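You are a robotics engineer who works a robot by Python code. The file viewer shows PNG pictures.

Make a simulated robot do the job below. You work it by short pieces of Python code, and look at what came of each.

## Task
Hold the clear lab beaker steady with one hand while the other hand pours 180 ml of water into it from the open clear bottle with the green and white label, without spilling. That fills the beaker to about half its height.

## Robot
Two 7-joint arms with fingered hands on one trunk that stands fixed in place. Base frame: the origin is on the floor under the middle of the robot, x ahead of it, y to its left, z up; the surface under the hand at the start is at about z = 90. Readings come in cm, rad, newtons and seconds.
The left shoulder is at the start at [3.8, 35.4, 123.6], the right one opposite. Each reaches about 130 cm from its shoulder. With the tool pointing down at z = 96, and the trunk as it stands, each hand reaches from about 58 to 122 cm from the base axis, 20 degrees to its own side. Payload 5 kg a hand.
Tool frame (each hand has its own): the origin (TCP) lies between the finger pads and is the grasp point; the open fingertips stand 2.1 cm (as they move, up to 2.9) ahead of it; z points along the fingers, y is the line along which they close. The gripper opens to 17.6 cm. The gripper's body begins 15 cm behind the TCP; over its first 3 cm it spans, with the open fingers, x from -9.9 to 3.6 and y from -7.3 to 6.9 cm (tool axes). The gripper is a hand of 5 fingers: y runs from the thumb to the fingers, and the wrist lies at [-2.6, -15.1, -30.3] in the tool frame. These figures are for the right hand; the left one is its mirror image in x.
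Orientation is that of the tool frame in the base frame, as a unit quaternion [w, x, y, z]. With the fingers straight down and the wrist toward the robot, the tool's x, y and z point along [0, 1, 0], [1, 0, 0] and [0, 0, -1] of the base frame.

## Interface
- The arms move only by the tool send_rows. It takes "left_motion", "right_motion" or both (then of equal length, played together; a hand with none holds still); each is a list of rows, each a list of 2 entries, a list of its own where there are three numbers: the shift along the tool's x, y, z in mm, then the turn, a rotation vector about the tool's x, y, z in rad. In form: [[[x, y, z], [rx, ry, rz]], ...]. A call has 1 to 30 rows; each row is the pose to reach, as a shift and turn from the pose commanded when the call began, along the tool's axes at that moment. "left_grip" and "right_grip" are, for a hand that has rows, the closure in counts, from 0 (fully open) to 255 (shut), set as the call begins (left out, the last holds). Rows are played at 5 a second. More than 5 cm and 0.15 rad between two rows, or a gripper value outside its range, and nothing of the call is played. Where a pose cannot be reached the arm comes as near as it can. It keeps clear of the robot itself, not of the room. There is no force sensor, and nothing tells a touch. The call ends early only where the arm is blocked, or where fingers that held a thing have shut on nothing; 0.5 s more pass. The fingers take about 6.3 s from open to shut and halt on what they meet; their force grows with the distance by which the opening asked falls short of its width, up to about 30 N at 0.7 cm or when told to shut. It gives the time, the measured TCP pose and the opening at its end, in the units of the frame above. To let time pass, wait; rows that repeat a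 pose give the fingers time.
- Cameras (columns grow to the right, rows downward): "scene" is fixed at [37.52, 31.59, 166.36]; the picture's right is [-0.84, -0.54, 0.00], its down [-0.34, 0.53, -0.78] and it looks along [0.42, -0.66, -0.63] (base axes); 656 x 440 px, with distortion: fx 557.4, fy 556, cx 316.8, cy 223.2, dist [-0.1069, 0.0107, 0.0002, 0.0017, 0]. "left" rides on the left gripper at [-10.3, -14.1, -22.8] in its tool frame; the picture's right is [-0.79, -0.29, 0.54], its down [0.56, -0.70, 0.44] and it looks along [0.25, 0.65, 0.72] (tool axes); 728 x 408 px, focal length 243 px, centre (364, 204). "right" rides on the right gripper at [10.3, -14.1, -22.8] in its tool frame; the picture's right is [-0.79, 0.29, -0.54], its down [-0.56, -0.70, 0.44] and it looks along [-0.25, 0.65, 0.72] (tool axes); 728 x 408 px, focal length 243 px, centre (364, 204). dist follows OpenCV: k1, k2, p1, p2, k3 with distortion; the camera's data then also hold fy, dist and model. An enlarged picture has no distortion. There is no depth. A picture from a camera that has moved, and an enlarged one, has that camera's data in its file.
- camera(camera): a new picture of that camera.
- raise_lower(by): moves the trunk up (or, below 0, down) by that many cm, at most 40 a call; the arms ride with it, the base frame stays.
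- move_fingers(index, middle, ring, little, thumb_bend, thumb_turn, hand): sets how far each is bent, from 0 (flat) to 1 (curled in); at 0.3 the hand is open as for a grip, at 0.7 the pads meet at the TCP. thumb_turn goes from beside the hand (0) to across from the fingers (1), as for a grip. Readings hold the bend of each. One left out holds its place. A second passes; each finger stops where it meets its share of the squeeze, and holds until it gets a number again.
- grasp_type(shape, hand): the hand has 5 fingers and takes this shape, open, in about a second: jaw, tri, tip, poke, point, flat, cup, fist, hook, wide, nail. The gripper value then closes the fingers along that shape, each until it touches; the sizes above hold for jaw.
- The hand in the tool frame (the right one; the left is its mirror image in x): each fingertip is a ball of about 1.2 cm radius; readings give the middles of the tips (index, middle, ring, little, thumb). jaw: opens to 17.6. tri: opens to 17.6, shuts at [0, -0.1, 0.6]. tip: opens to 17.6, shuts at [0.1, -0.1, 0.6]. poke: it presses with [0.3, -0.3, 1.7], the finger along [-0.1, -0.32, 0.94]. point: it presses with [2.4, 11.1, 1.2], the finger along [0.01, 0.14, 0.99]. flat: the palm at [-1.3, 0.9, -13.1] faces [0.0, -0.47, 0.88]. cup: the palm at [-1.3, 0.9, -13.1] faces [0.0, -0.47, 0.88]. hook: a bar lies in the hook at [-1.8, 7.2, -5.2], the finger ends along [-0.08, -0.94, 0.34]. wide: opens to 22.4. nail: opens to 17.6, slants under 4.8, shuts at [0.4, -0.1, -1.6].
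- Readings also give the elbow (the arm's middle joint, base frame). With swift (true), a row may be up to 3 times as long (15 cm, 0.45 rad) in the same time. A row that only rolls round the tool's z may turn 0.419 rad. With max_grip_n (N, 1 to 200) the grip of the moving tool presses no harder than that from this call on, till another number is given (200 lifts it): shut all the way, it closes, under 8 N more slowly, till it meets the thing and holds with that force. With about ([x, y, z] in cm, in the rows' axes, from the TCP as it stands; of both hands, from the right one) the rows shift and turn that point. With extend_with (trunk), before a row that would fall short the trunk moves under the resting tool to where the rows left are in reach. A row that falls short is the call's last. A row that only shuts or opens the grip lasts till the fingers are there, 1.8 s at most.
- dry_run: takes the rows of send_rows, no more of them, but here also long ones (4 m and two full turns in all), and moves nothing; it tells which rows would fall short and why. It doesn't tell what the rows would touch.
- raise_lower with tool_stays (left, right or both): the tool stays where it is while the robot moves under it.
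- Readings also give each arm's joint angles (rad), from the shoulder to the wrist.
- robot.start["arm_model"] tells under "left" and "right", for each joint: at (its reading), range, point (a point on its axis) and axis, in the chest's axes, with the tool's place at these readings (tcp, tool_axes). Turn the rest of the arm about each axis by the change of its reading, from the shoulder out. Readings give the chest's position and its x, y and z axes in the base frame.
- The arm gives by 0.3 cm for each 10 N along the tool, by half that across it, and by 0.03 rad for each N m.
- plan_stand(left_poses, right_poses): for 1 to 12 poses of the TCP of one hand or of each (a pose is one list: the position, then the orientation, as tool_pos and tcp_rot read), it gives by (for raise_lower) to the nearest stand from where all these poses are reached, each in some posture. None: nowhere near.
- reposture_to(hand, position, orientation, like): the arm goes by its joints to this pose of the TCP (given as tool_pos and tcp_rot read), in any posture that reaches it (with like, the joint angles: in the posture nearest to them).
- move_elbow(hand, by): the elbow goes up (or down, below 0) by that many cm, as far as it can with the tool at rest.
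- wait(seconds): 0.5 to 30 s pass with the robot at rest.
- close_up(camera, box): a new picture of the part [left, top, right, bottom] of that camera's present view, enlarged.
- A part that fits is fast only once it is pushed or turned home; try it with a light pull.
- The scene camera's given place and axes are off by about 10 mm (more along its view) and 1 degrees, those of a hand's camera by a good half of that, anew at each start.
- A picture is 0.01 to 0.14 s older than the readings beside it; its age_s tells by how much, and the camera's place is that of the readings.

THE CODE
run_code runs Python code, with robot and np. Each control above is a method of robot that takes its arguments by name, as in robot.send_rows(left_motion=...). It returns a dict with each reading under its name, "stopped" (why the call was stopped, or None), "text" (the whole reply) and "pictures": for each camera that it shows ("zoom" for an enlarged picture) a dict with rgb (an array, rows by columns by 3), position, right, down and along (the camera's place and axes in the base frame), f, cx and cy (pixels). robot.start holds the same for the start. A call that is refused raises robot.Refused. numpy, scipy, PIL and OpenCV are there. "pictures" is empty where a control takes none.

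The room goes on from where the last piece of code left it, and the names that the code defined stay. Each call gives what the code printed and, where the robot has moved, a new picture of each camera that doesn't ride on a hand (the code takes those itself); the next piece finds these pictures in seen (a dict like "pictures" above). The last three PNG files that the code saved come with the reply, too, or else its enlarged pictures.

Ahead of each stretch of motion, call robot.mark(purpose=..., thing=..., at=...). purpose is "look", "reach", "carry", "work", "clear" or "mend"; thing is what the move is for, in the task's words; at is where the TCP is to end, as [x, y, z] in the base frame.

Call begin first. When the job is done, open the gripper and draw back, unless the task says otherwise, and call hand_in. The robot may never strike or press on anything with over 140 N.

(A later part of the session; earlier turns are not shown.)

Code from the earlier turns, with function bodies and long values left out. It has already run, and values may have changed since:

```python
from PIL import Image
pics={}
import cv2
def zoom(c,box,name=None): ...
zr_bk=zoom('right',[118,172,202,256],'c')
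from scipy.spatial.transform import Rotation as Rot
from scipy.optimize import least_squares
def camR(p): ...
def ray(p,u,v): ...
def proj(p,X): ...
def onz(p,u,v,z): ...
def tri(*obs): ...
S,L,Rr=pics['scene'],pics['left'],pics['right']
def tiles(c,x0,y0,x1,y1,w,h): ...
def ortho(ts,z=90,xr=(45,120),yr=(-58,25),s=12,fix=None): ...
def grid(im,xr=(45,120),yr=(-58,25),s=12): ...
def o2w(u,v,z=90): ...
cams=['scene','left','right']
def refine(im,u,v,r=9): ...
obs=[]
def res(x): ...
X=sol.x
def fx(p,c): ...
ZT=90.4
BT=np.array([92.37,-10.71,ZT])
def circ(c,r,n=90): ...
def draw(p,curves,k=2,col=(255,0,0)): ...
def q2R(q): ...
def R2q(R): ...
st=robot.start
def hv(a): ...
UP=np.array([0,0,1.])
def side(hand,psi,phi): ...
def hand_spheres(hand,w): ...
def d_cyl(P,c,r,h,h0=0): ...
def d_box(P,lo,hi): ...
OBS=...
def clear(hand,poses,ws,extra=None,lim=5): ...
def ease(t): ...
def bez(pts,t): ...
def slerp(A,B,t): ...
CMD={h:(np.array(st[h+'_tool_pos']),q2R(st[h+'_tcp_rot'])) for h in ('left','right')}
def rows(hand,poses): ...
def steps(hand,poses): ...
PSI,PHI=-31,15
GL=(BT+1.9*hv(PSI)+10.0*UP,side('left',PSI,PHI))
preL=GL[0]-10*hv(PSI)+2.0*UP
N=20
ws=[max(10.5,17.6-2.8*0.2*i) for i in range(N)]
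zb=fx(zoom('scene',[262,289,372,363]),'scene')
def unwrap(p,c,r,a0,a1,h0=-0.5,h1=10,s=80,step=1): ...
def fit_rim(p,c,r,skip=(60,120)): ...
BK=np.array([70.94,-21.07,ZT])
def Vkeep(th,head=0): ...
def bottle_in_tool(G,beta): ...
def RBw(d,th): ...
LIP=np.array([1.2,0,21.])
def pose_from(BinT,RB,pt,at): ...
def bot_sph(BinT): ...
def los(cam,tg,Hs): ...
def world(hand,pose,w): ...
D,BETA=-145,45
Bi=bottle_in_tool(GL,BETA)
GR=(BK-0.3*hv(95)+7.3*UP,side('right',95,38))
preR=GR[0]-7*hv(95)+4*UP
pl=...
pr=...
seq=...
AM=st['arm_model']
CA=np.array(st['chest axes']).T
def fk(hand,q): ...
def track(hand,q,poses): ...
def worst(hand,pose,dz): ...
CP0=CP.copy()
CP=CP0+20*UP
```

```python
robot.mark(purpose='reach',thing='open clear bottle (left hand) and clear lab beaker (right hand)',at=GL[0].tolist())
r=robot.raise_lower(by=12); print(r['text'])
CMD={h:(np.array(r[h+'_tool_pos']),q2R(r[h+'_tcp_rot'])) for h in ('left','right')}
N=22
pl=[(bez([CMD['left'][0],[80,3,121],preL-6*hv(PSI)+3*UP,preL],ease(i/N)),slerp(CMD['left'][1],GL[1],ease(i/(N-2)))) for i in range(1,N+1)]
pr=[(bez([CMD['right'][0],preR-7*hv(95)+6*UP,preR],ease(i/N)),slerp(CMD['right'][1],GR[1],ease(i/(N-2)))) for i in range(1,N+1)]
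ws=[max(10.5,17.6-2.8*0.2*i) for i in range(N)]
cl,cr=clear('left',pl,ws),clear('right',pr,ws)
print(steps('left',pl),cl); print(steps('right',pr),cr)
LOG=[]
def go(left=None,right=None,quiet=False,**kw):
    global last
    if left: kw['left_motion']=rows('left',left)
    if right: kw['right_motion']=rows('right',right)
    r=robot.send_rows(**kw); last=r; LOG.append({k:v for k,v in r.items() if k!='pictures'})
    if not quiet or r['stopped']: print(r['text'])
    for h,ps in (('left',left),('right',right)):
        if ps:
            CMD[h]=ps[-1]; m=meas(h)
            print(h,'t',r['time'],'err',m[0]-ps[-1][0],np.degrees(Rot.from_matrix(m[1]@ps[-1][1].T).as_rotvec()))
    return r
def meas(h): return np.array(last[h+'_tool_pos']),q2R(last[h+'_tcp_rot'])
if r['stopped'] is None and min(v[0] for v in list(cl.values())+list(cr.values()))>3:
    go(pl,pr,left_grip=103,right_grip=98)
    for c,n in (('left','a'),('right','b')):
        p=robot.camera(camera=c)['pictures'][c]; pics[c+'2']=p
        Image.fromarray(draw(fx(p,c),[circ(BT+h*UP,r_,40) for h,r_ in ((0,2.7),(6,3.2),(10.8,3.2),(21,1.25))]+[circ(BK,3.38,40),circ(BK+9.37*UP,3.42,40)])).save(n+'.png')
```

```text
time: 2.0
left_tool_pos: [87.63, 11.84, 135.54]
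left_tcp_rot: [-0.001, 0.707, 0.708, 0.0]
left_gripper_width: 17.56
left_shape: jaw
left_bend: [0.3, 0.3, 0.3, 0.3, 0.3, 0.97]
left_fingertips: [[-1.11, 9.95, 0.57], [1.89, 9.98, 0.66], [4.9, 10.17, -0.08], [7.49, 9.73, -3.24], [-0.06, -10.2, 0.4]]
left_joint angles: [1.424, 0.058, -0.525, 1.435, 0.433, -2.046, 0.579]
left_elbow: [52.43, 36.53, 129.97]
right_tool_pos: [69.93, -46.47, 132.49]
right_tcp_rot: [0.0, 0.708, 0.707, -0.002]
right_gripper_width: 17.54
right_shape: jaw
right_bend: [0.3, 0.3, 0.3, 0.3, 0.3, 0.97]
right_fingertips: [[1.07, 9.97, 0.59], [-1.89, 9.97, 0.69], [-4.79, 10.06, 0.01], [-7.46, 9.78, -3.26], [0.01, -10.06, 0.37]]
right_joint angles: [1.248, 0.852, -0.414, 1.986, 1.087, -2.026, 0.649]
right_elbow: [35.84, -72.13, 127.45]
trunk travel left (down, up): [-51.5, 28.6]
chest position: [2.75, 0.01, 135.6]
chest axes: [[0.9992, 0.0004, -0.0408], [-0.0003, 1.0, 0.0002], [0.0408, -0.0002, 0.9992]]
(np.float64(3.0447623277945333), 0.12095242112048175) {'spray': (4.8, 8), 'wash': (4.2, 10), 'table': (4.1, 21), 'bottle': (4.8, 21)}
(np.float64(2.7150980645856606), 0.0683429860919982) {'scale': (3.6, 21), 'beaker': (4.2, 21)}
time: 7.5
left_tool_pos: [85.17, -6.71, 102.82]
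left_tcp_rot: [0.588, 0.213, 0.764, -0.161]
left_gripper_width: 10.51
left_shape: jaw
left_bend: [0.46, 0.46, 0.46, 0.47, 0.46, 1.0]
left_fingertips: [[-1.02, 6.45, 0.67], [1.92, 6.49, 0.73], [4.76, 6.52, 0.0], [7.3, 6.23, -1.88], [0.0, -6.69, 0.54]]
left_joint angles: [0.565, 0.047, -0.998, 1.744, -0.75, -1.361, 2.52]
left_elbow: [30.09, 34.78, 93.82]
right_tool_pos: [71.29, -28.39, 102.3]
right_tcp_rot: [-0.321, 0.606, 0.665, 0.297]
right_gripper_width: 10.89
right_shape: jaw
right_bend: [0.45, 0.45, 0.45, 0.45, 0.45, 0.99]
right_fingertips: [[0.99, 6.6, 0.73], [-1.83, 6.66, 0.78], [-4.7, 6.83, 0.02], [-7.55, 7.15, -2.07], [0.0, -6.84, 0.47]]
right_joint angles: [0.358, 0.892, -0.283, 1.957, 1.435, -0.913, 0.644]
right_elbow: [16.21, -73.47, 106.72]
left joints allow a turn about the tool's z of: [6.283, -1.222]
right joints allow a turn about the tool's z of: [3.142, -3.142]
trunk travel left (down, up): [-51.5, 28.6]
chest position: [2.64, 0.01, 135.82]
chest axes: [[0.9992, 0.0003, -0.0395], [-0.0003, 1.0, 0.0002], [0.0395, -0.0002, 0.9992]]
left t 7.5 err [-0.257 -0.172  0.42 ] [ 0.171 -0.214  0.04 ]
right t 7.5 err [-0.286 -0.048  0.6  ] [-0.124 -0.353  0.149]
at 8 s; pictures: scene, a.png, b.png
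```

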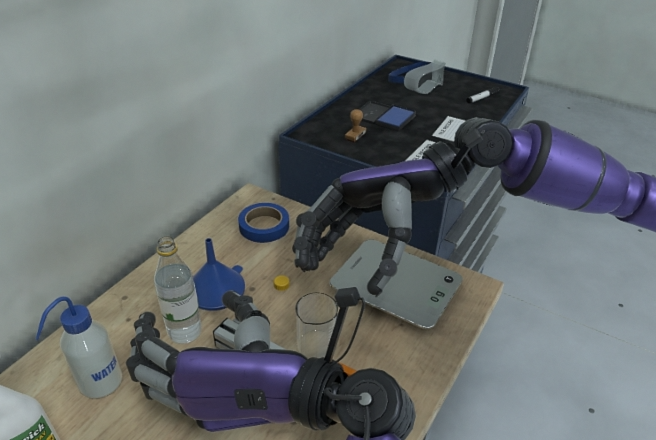

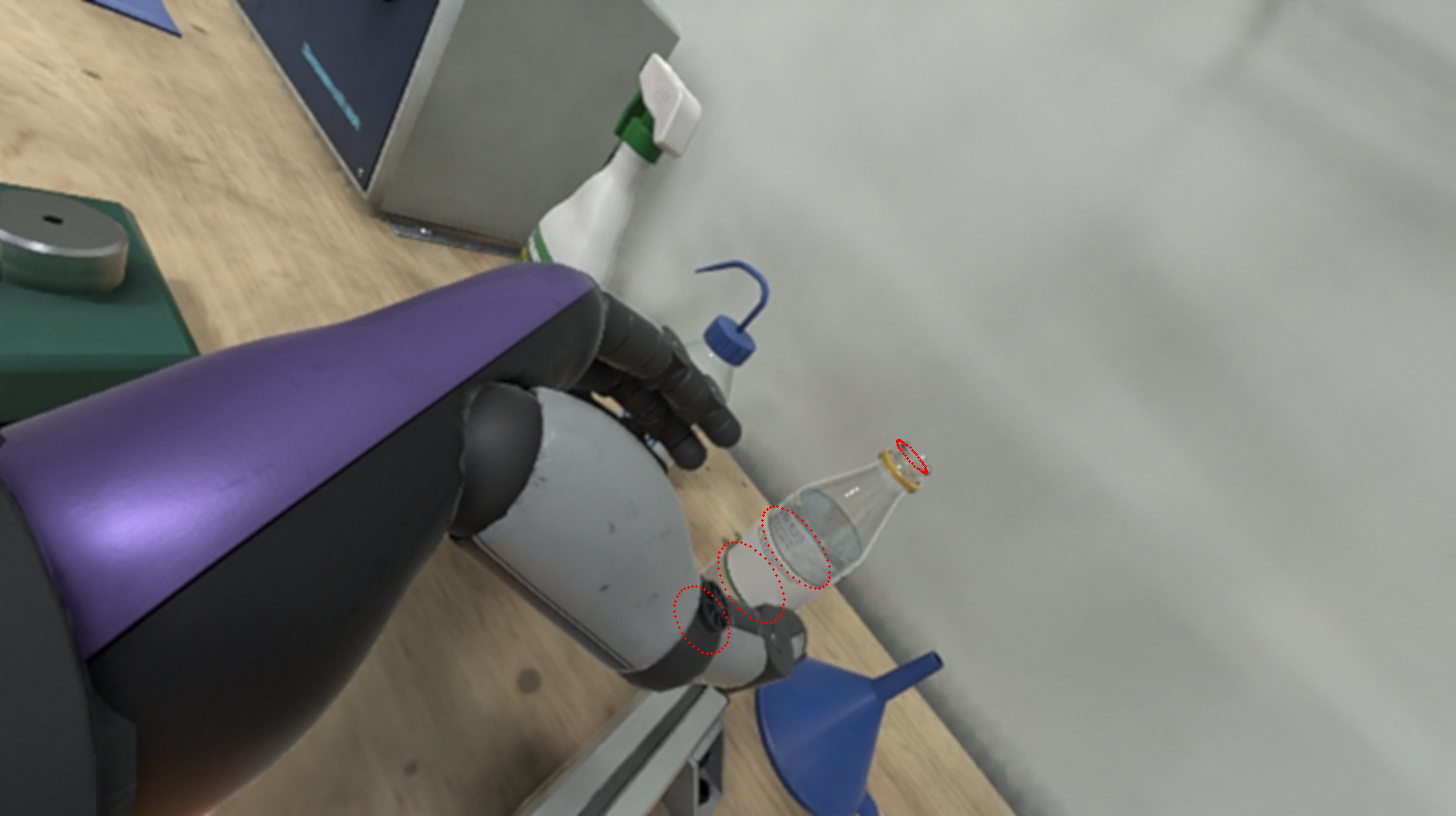

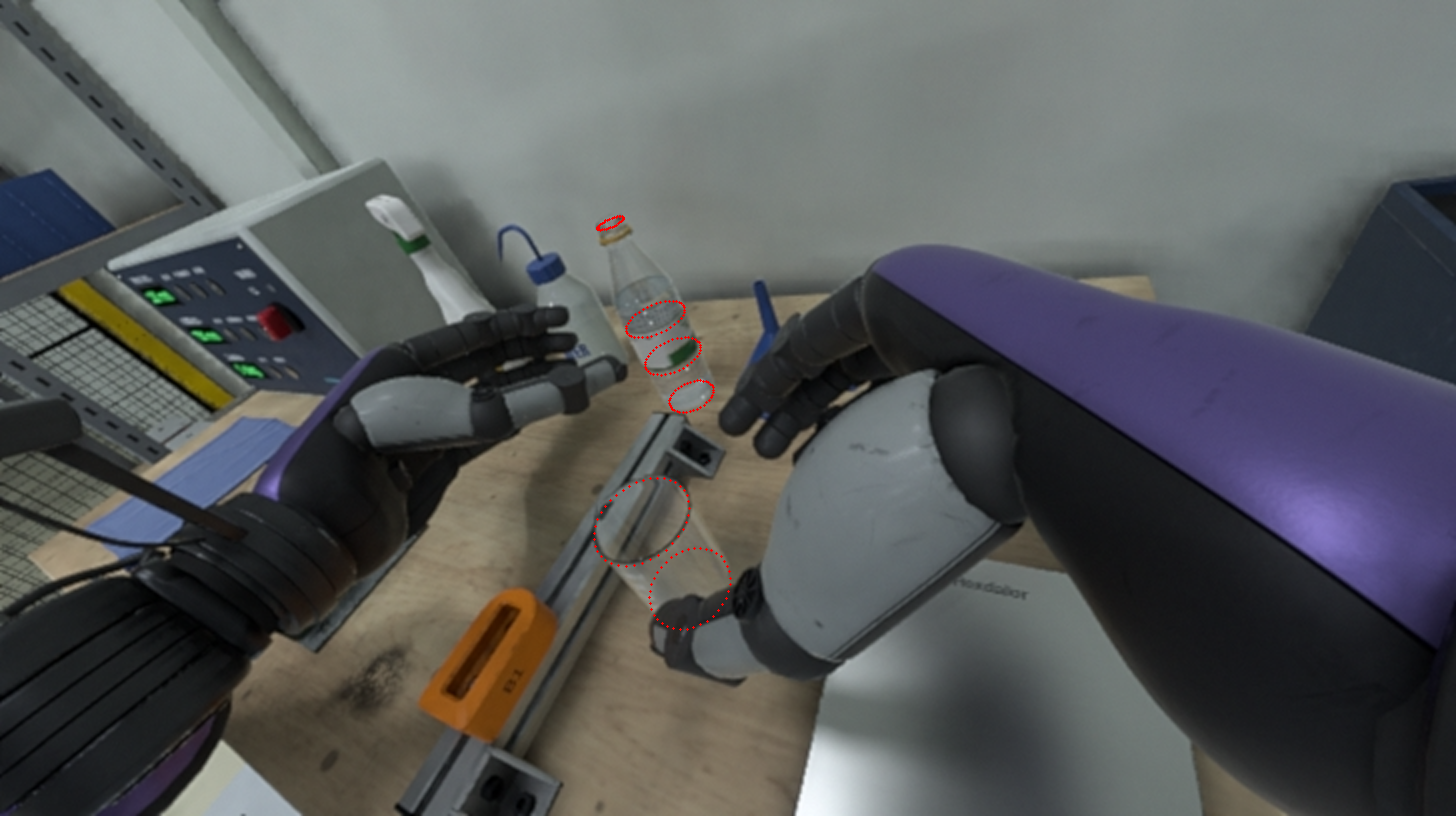

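```python
z0=[[[0,0,0],[0,0,0]]]
print(robot.dry_run(left_motion=z0,right_motion=z0)['text'])
for h in CMD: print(h,(np.array(last[h+'_fingertips'])@CMD[h][1].T+CMD[h][0]).round(2).tolist())
L2,R2=fx(pics['left2'],'left'),fx(pics['right2'],'right')
print(L2['position'],R2['position'])
print('plate',onz(R2,157,325,ZT),onz(R2,212,262,ZT))
for h in (2,4,6,8,10,12): print(h,onz(L2,100,177,ZT+h),onz(L2,62,102,ZT+h),onz(L2,26,109,ZT+h))
za=zoom('left',[0,60,214,220],'a'); zb2=zoom('right',[80,220,280,360],'b'); zc=zoom('scene',[110,290,430,440],'c')
```

```text
every row is in reach
left fingertips at the last pose, as now bent (base frame): [[89.4, -1.5, 103.6], [88.7, -1.1, 100.8], [87.6, -0.3, 98.2], [85.3, 0.8, 96.2], [82.2, -12.5, 102.7]]
right fingertips at the last pose, as now bent (base frame): [[77.7, -26.6, 102.5], [78.0, -28.3, 100.2], [78.3, -30.7, 98.3], [78.9, -33.9, 97.5], [64.5, -28.5, 101.8]]
left [[89.53, -1.48, 103.21], [88.95, -1.08, 100.36], [87.73, -0.31, 97.8], [85.46, 0.71, 95.84], [82.43, -12.54, 102.26]]
right [[78.05, -26.59, 102.03], [78.26, -28.27, 99.78], [78.63, -30.61, 97.98], [79.25, -33.97, 97.02], [64.73, -28.57, 101.41]]
[ 61.35   -8.999 118.573] [ 58.354 -41.013 123.989]
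plate [56.076 12.878 90.4  ] [69.905 13.164 90.4  ]
2 [70.774 16.306 92.4  ] [70.596 28.359 92.4  ] [67.758 26.06  92.4  ]
4 [70.053 14.372 94.4  ] [69.889 25.505 94.4  ] [67.268 23.381 94.4  ]
6 [69.333 12.439 96.4  ] [69.183 22.65  96.4  ] [66.779 20.702 96.4  ]
8 [68.613 10.505 98.4  ] [68.476 19.795 98.4  ] [66.289 18.023 98.4  ]
10 [ 67.893   8.571 100.4  ] [ 67.77  16.94 100.4 ] [ 65.799  15.344 100.4  ]
12 [ 67.173   6.638 102.4  ] [ 67.063  14.086 102.4  ] [ 65.31   12.665 102.4  ]
at 8 s; pictures: scene, a.png, b.png, c.png
```

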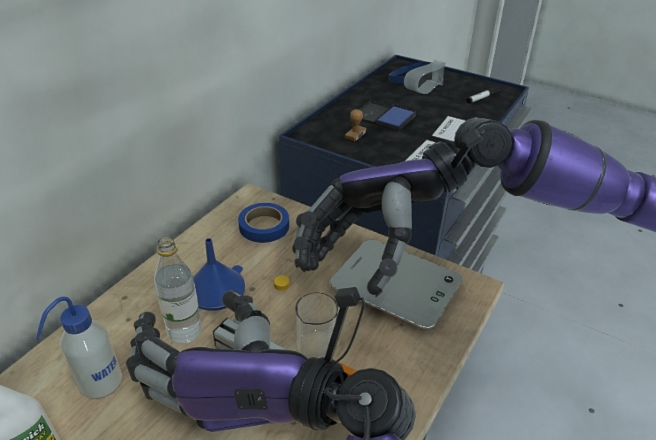

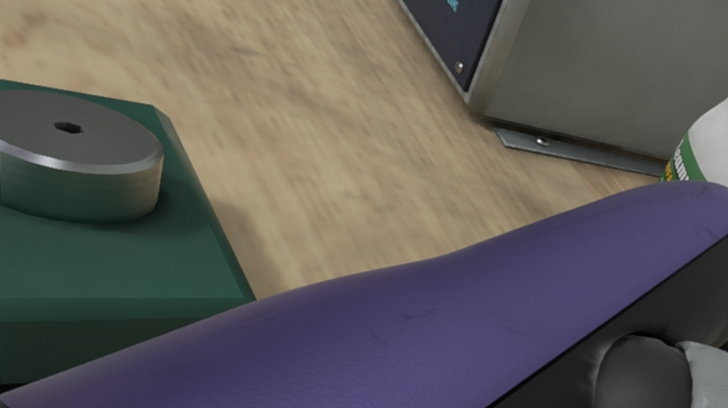

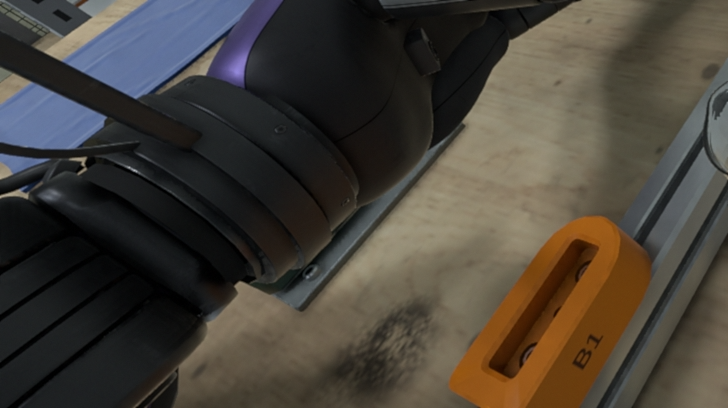

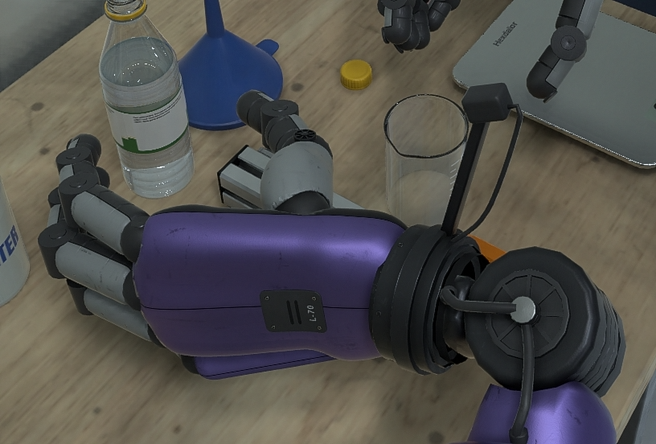

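```python
OBS['green']=lambda P:d_box(P,(55,13,0),(71,32,ZT+9))
def zat(c,Xw,w=None):
    p=fx(robot.camera(camera=c)['pictures'][c],c); u,v=proj(p,Xw)[0]
    W,H=(656,440) if c=='scene' else (728,408)
    w=w or (110 if c=='scene' else 122); h=w*H/W
    u=np.clip(u,w/2,W-w/2-1);v=np.clip(v,h/2,H-h/2-1)
    return zoom(c,[int(u-w/2),int(v-h/2),int(u+w/2),int(v+h/2)])
PP=X[19:].reshape(-1,3)
want=[('left',12),('left',13),('left',4),('left',6),('right',12),('right',13),('right',4),('right',8)]
ZZ=[];ims=[]
for c,i in want:
    p=zat(c,PP[i]);u,v=proj(fx(p,c),PP[i])[0]; u0,v0=int(u)-150,int(v)-150
    im=cv2.copyMakeBorder(p['rgb'],300,300,300,300,0)[v0+300:v0+600,u0+300:u0+600].copy()
    cv2.drawMarker(im,(150,150),(255,0,0),cv2.MARKER_CROSS,10); ims.append(im); ZZ.append((p,u0,v0))
Image.fromarray(np.vstack([np.hstack(ims[:4]),np.hstack(ims[4:])])).save('a.png')
zk=zat('right',BK+7*UP,160); Image.fromarray(draw(fx(zk,'right'),[circ(BK+9.37*UP,3.42,60),circ(BK,3.38,60)])).save('b.png')
print(fit_rim(fx(zk,'right'),BK+9.37*UP,3.4))
```

```text
[ 71.155 -21.015   3.464]
at 8 s; pictures: a.png, b.png
```

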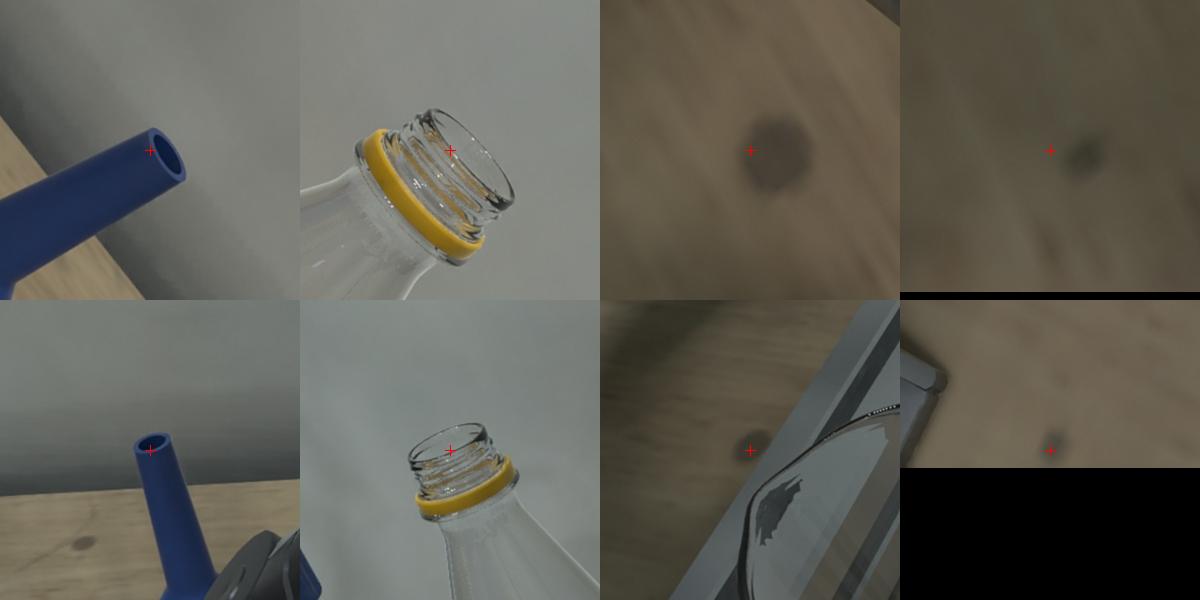

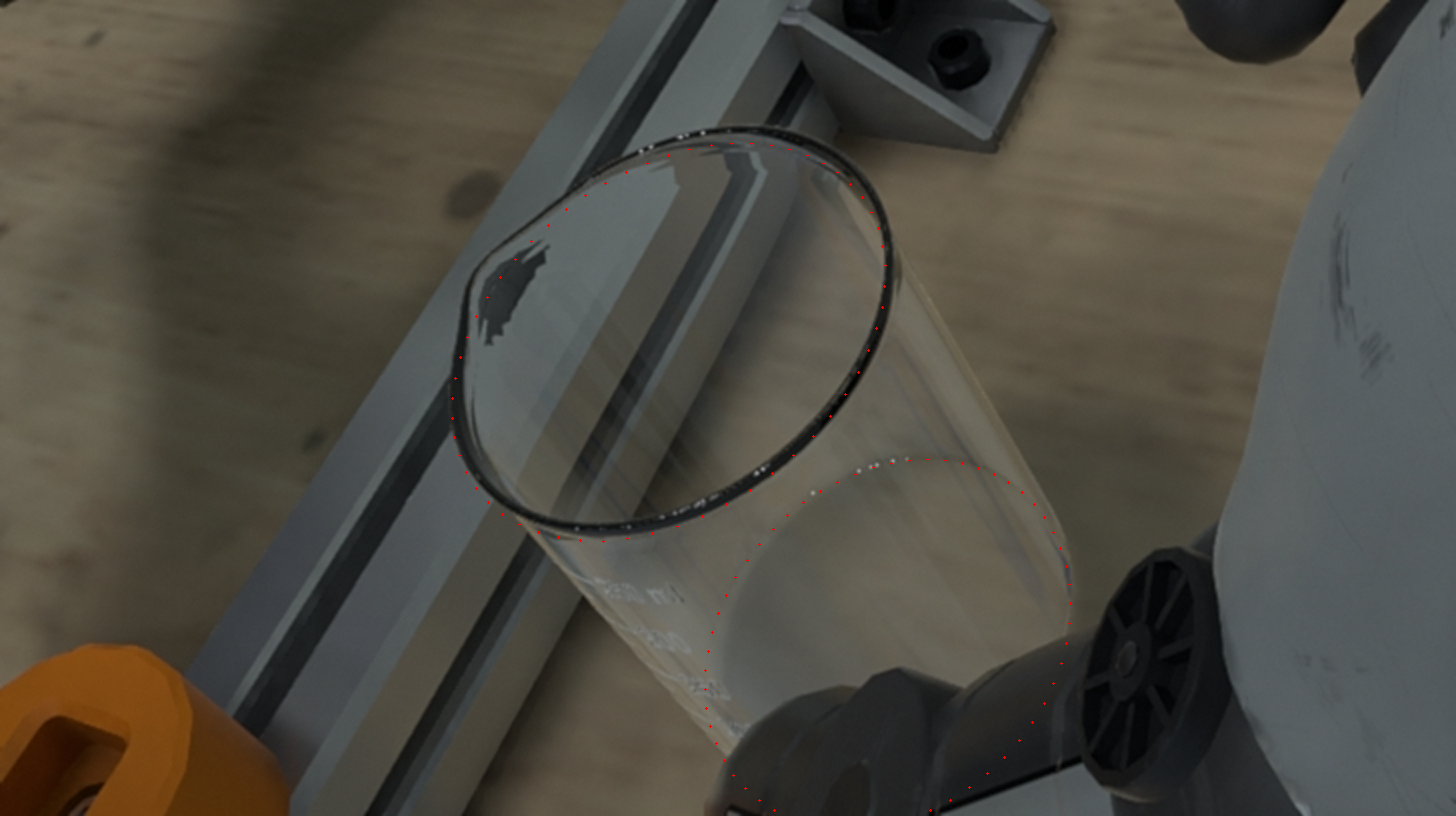

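```python
px=[(167.5,154.5),(470.5,159),(777,155),(1085,158),(152.5,443),(447,444),(753,446),(1055,447)]
OB=[(i,j,pics[cams[j]],q) for i,j,q in obs]
for k,((c,i),(p,u0,v0),(u,v)) in enumerate(zip(want,ZZ,px)):
    u=u-300*(k%4)+u0; v=v-300*(k//4)+v0; q=np.array([(u-p['cx'])/p['f'],(v-p['cy'])/p['f'],1]); OB.append((i,cams.index(c),p,q/np.linalg.norm(q)))
# beaker rim centre as point 17
for p,c,raw in ((zb,'scene',pics['scene']),(fx(zr_bk,'right'),'right',zr_bk),(fx(zk,'right'),'right',zk)):
    f=fit_rim(p,BK+9.37*UP,3.4); q=(np.r_[f[:2],ZT+9.37]-p['position'])@camR(p); OB.append((17,cams.index(c),raw,q/np.linalg.norm(q)))
def res2(x):
    r=[]
    for j in range(3):
        s=1 if j==0 else .6
        r+=list(x[j*6:j*6+3]/(0.7*s))+list(x[j*6+3:j*6+6]/(0.012*s))
    zt=x[18]; r.append((zt-90)/0.5); P=x[19:].reshape(-1,3)
    r+=[(P[i,2]-zt)/0.01 for i in range(12)]
    for i,j,p,q in OB:
        R0=camR(p); Rc=R0@Rot.from_rotvec(x[j*6+3:j*6+6]).as_matrix()
        d=(P[i]-p['position']-R0@x[j*6:j*6+3])@Rc; r+=list((d/np.linalg.norm(d)-q)/0.001)
    return np.array(r)
sol2=least_squares(res2,np.r_[X,BK+9.37*UP]); X2=sol2.x
print(sol2.cost); print(X2[:18].reshape(3,6),X2[18]); P2=X2[19:].reshape(-1,3); print(P2[12:])
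print(np.sqrt(np.diag(np.linalg.inv(sol2.jac.T@sol2.jac)))[-15:])
```

```text
12.443863151594451
[[-0.441 -0.52  -0.914  0.006  0.007 -0.002]
 [-0.184 -0.039 -0.042  0.012 -0.001 -0.009]
 [ 0.131  0.299  0.598  0.002 -0.003  0.009]] 90.33420481363774
[[ 95.018 -21.999 102.753]
 [ 92.708 -10.697 111.446]
 [ 57.427 -47.154  92.401]
 [ 62.975 -13.029  96.179]
 [ 59.162 -13.018  96.175]
 [ 71.204 -21.078  99.743]]
[0.135 0.055 0.137 0.154 0.243 0.369 0.119 0.102 0.253 0.134 0.106 0.253 0.093 0.091 0.214]
at 8 s; pictures: none, as the robot has not moved
```

```python
CAL={c:X2[j*6:j*6+6].copy() for j,c in enumerate(cams)}
ZT=90.33; BT=np.array([92.71,-10.70,ZT]); BK=np.array([71.20,-21.08,ZT])
CMD={h:meas(h) for h in CMD}
RL=side('left',PSI,PHI); RRg=side('right',95,38)
GL=(BT+1.6*hv(PSI)+10.0*UP+0.1*RL[:,1],RL); GR=(BK+0.1*hv(95)+7.15*UP+0.1*RRg[:,1],RRg)
N=9
pl=[(bez([CMD['left'][0],GL[0]-4*hv(PSI),GL[0]],ease(i/N)),slerp(CMD['left'][1],GL[1],i/N)) for i in range(1,N+1)]
pr=[(bez([CMD['right'][0],GR[0]-2*hv(95)+1.5*UP,GR[0]],ease(i/N)),slerp(CMD['right'][1],GR[1],i/N)) for i in range(1,N+1)]
print(clear('left',pl,[10.5]*N),clear('right',pr,[10.9]*N))
robot.mark(purpose='reach',thing='open clear bottle (left hand) and clear lab beaker (right hand)',at=GL[0].tolist())
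go(pl,pr)
zoom('scene',[60,220,400,440],'a')
p=robot.camera(camera='right')['pictures']['right'];Image.fromarray(draw(p,[])).save('b.png')
p=robot.camera(camera='left')['pictures']['left'];Image.fromarray(draw(p,[])).save('c.png')
```

```text
{'table': (2.1, 7), 'wash': (1.0, 8), 'bottle': (1.8, 5), 'carr': (2.8, 8), 'funnel': (3.1, 8), 'rail': (4.5, 8)} {'scale': (2.9, 8), 'beaker': (1.8, 8), 'table': (1.4, 8), 'cap': (3.6, 8), 'brk': (2.5, 8), 'carr': (3.5, 8), 'rail': (3.7, 8)}
time: 10.5
left_tool_pos: [94.24, -11.21, 100.29]
left_tcp_rot: [0.585, 0.211, 0.766, -0.164]
left_gripper_width: 10.51
left_shape: jaw
left_bend: [0.46, 0.46, 0.46, 0.47, 0.46, 1.0]
left_fingertips: [[-1.02, 6.45, 0.67], [1.92, 6.49, 0.73], [4.76, 6.52, 0.0], [7.3, 6.23, -1.88], [0.0, -6.69, 0.54]]
left_joint angles: [0.759, -0.016, -1.087, 1.426, -0.651, -1.295, 2.7]
left_elbow: [37.38, 31.5, 99.61]
right_tool_pos: [71.26, -21.8, 97.54]
right_tcp_rot: [-0.331, 0.593, 0.676, 0.286]
right_gripper_width: 10.88
right_shape: jaw
right_bend: [0.45, 0.45, 0.45, 0.45, 0.45, 1.0]
right_fingertips: [[0.99, 6.6, 0.73], [-1.83, 6.66, 0.78], [-4.7, 6.83, 0.02], [-7.55, 7.15, -2.07], [-0.26, -6.79, 0.49]]
right_joint angles: [0.393, 0.792, -0.389, 1.934, 1.332, -0.901, 0.658]
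right_elbow: [18.83, -70.16, 103.15]
left joints allow a turn about the tool's z of: [4.014, -1.222]
right joints allow a turn about the tool's z of: [2.618, -3.316]
trunk travel left (down, up): [-51.5, 28.6]
chest position: [2.55, -0.12, 135.63]
chest axes: [[0.9992, 0.0002, -0.04], [-0.0002, 1.0, 0.0013], [0.04, -0.0013, 0.9992]]
left t 10.5 err [ 0.107  0.228 -0.04 ] [-0.116  0.294  0.007]
right t 10.5 err [-0.031 -0.828  0.06 ] [-0.155  0.323  2.649]
at 11 s; pictures: scene, a.png, b.png, c.png
```

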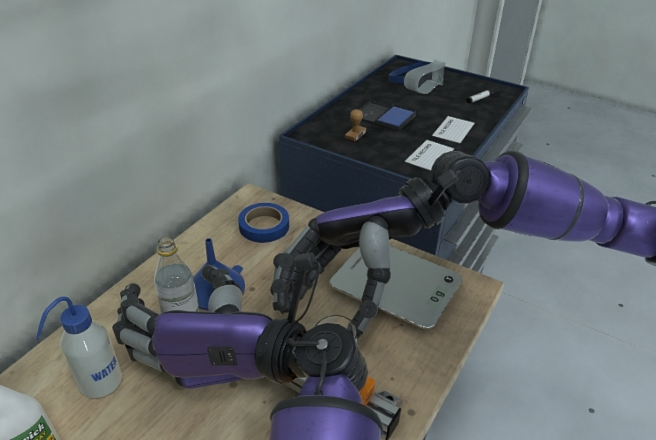

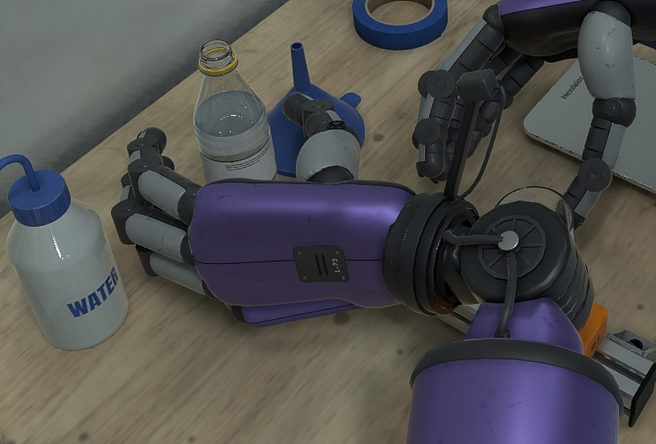

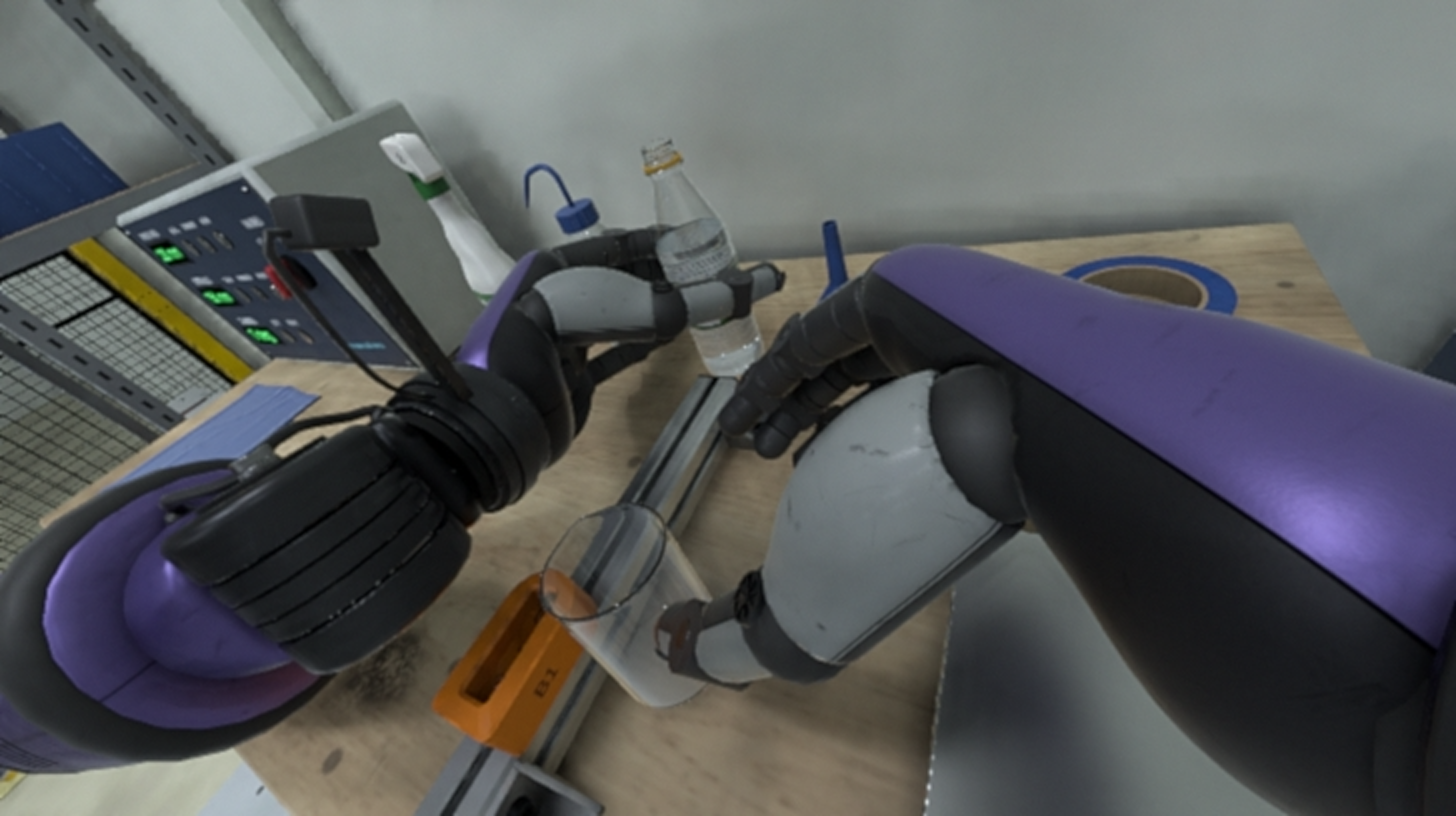

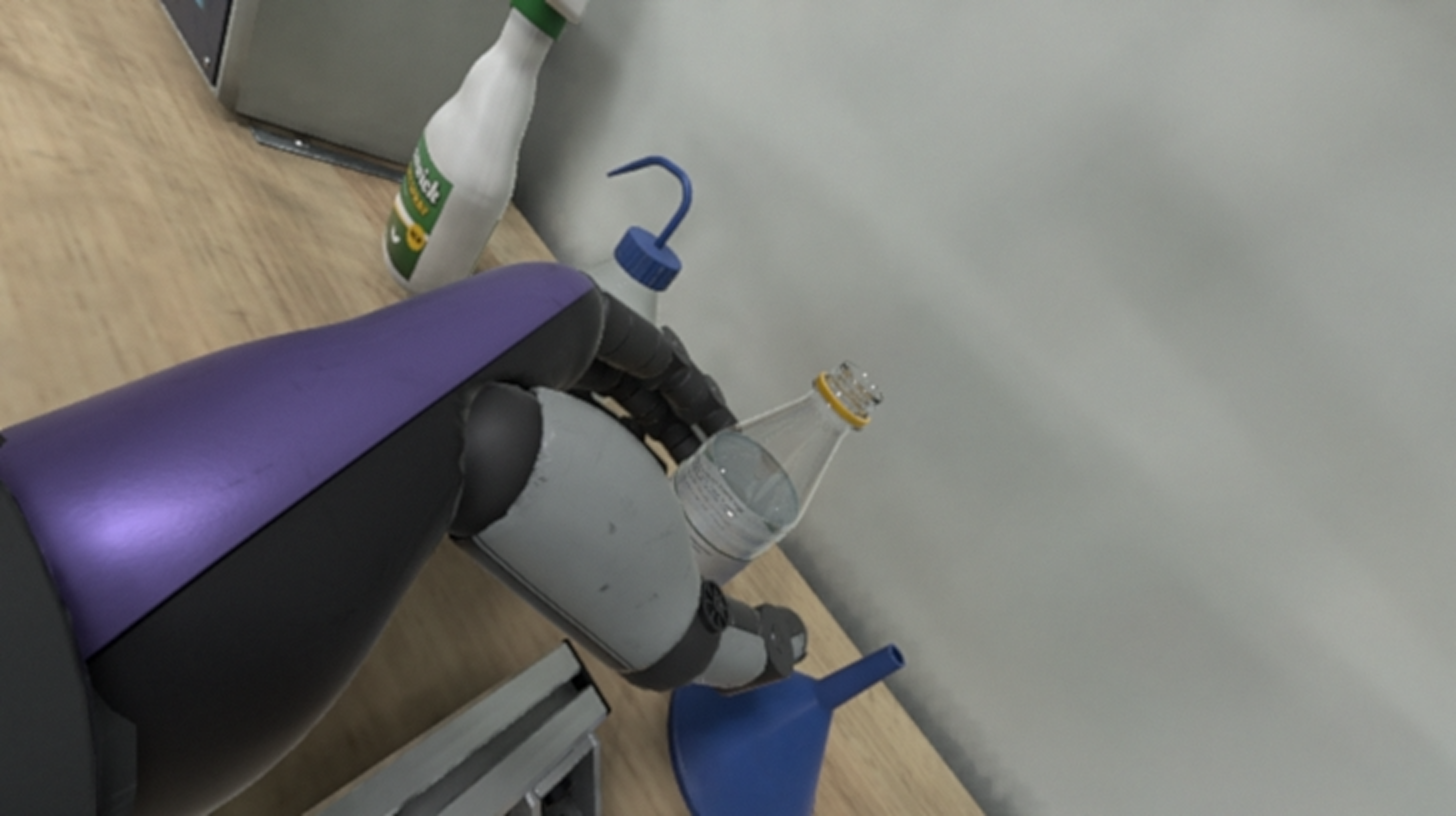

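```python
zk=fx(zoom('right',[225,240,440,360]),'right'); Image.fromarray(draw(zk,[circ(BK+9.41*UP,3.42,60),circ(BK,3.38,60)])).save('a.png')
zs=fx(zoom('scene',[270,280,420,380]),'scene'); Image.fromarray(draw(zs,[circ(BK+9.41*UP,3.42,60),circ(BK,3.38,60)])).save('b.png')
R3=fx(robot.camera(camera='right')['pictures']['right'],'right')
print(onz(R3,302,281,ZT+9.41),onz(R3,335,330,ZT))
m=meas('right'); print(np.array(last['right_fingertips'])@m[1].T+m[0])
print([p[0] for p in pr])
```

```text
[ 65.632 -18.106  99.74 ] [ 64.348 -18.611  90.33 ]
[[ 77.645 -19.746  97.829]
 [ 77.918 -21.426  95.58 ]
 [ 78.391 -23.754  93.79 ]
 [ 79.156 -27.085  92.836]
 [ 64.498 -22.481  97.073]]
[array([ 71.302, -28.022, 102.074]), array([ 71.329, -27.075, 101.491]), array([ 71.357, -25.807, 100.701]), array([ 71.375, -24.462,  99.848]), array([ 71.376, -23.23 ,  99.048]), array([ 71.358, -22.236,  98.38 ]), array([ 71.329, -21.529,  97.888]), array([ 71.302, -21.112,  97.585]), array([ 71.291, -20.972,  97.48 ])]
at 11 s; pictures: a.png, b.png
```

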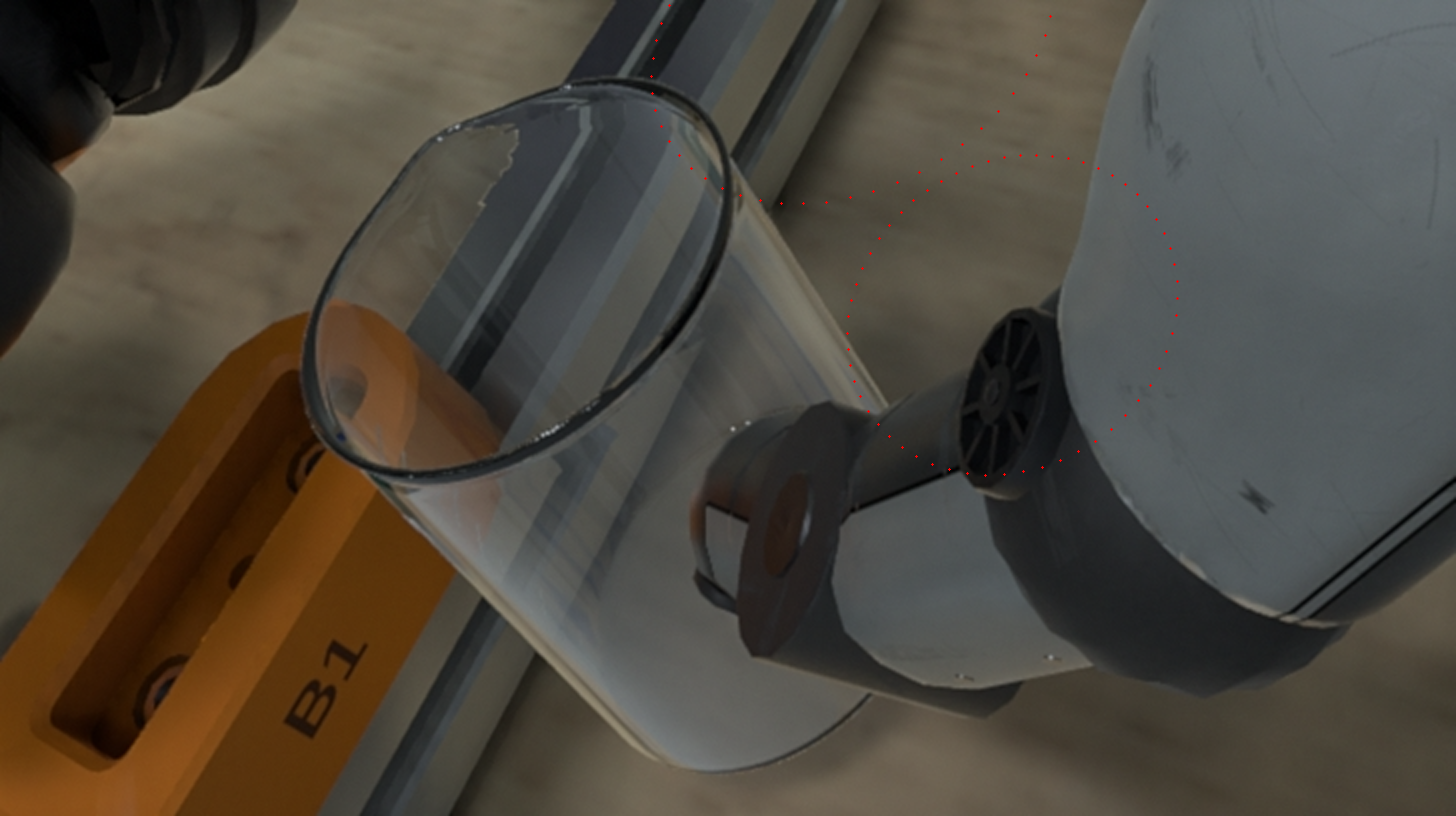

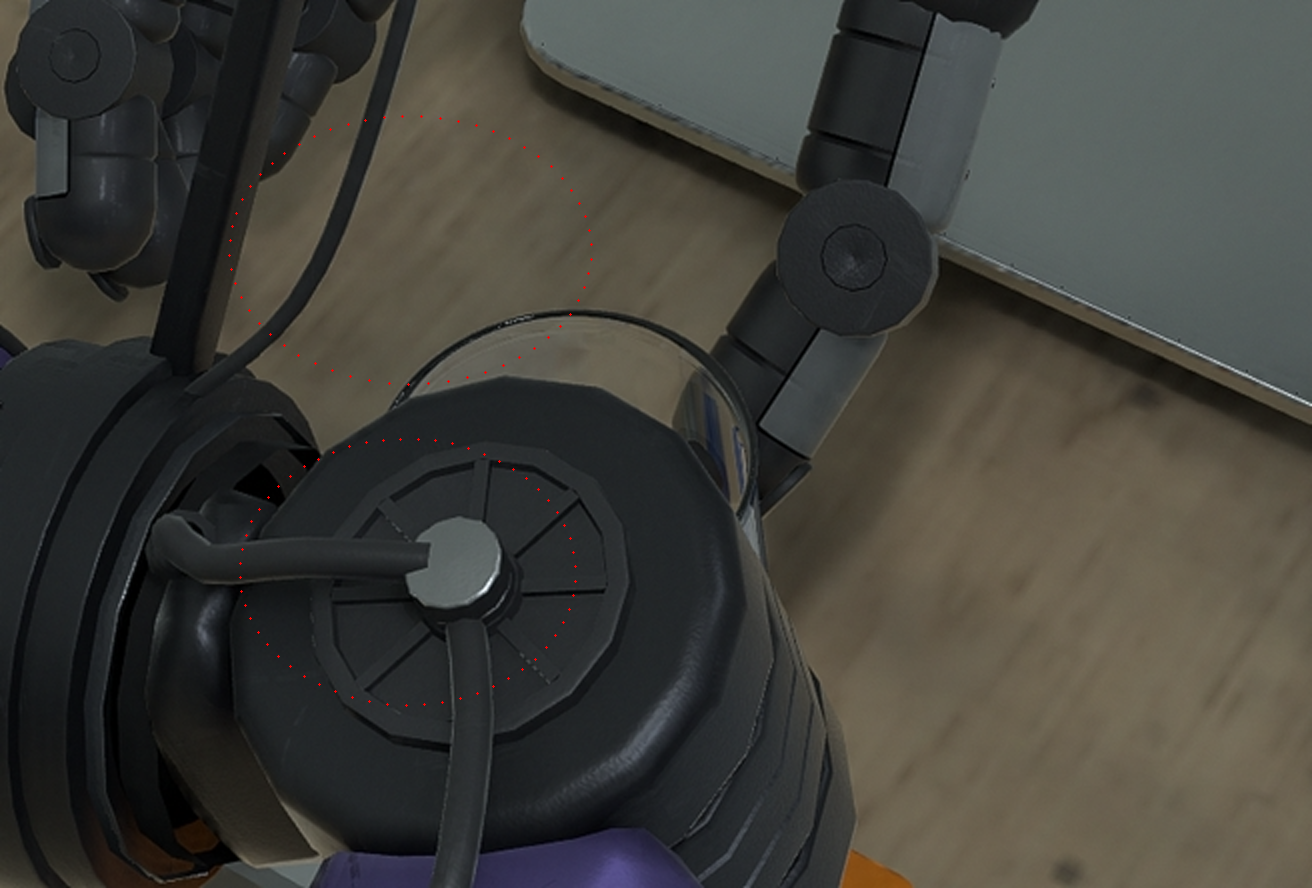

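```python
def circ_res(p,pts,c,n,r,k=2):
    o=[]
    for u,v in pts:
        a,d=ray(p,(u+.5)/k-.5,(v+.5)/k-.5); Q=a+d*((c-a)@n)/(d@n); o.append(np.linalg.norm(Q-c)-r)
    return o
rp=[(310,370),(330,440),(400,475),(480,467),(560,432),(650,358),(715,262),(728,190),(700,117),(640,83),(350,248),(320,305)]
sp=[(400,400),(440,356),(520,320),(580,314),(660,334),(720,375),(750,430),(755,480)]
bp=[(660,762),(720,771),(790,755),(865,700)]
def f(x):
    n=np.array([x[3],x[4],1]);n/=np.linalg.norm(n)
    return circ_res(zk,rp,x[:3],n,3.43)+circ_res(zs,sp,x[:3],n,3.43)+circ_res(zk,bp,x[:3]-9.3*n,n,3.33)
s_=least_squares(f,[65.6,-18.1,99.7,0,0]); print(s_.x,np.abs(s_.fun).max())
for (u,v,h) in [(434,712,7),(520,755,4),(535,573,7),(585,655,4),(520,755,3.5)]: print(onz(R3,u/2,v/2,ZT+h))
R2=fx(pics['right2'],'right'); R1=fx(Rr,'right'); S1=fx(S,'scene')
print('rail foot',onz(zk,545/2,655/2,ZT),onz(zk,785/2,190/2,ZT),'carr low edge',onz(zk,455/2,575/2,ZT+4),onz(zk,290/2,810/2,ZT+4))
```

```text
[ 65.882 -18.003  99.945   0.093   0.086] 0.1279728955786763
[ 56.893 -11.616  97.33 ]
[ 57.067 -15.348  94.33 ]
[ 64.626 -11.855  97.33 ]
[ 62.225 -15.803  94.33 ]
[ 57.026 -14.951  93.83 ]
rail foot [ 62.416 -15.179  90.33 ] [ 72.348 -15.083  90.33 ] carr low edge [ 62.463 -15.562  94.33 ] [ 58.639 -15.041  94.33 ]
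at 11 s; pictures: none, as the robot has not moved
```

```python
p0,R0=CMD['right']; p1=p0-3.0*hv(92)
robot.mark(purpose='mend',thing='clear lab beaker',at=p1.tolist())
go(None,[(p0+(p1-p0)*ease(i/8),R0) for i in range(1,9)])
zk=fx(zoom('right',[215,225,430,345]),'right'); Image.fromarray(draw(zk,[])).save('a.png')
zs=fx(zoom('scene',[270,280,420,380]),'scene'); Image.fromarray(draw(zs,[])).save('b.png')
```

```text
time: 12.6
left_tool_pos: [94.17, -11.17, 100.23]
left_tcp_rot: [0.585, 0.211, 0.766, -0.164]
left_gripper_width: 10.51
left_shape: jaw
left_bend: [0.46, 0.46, 0.46, 0.47, 0.46, 1.0]
left_fingertips: [[-1.02, 6.45, 0.67], [1.92, 6.49, 0.73], [4.76, 6.52, 0.0], [7.3, 6.23, -1.88], [0.0, -6.69, 0.54]]
left_joint angles: [0.759, -0.016, -1.087, 1.428, -0.653, -1.297, 2.7]
left_elbow: [37.38, 31.5, 99.61]
right_tool_pos: [71.36, -23.87, 97.24]
right_tcp_rot: [-0.325, 0.607, 0.662, 0.296]
right_gripper_width: 11.01
right_shape: jaw
right_bend: [0.45, 0.45, 0.45, 0.45, 0.45, 0.99]
right_fingertips: [[0.99, 6.6, 0.73], [-1.83, 6.66, 0.78], [-4.7, 6.83, 0.02], [-7.55, 7.15, -2.07], [-0.02, -6.79, 0.65]]
right_joint angles: [0.347, 0.82, -0.354, 1.946, 1.328, -0.869, 0.674]
right_elbow: [16.9, -70.95, 103.28]
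right joints allow a turn about the tool's z of: [2.618, -3.142]
trunk travel left (down, up): [-51.5, 28.6]
chest position: [2.61, 0.01, 135.64]
chest axes: [[0.9992, 0.0001, -0.0399], [-0.0001, 1.0, 0.0003], [0.0399, -0.0003, 0.9992]]
right t 12.6 err [-0.036  0.1   -0.24 ] [0.144 0.165 0.037]
at 13 s; pictures: scene, a.png, b.png
```

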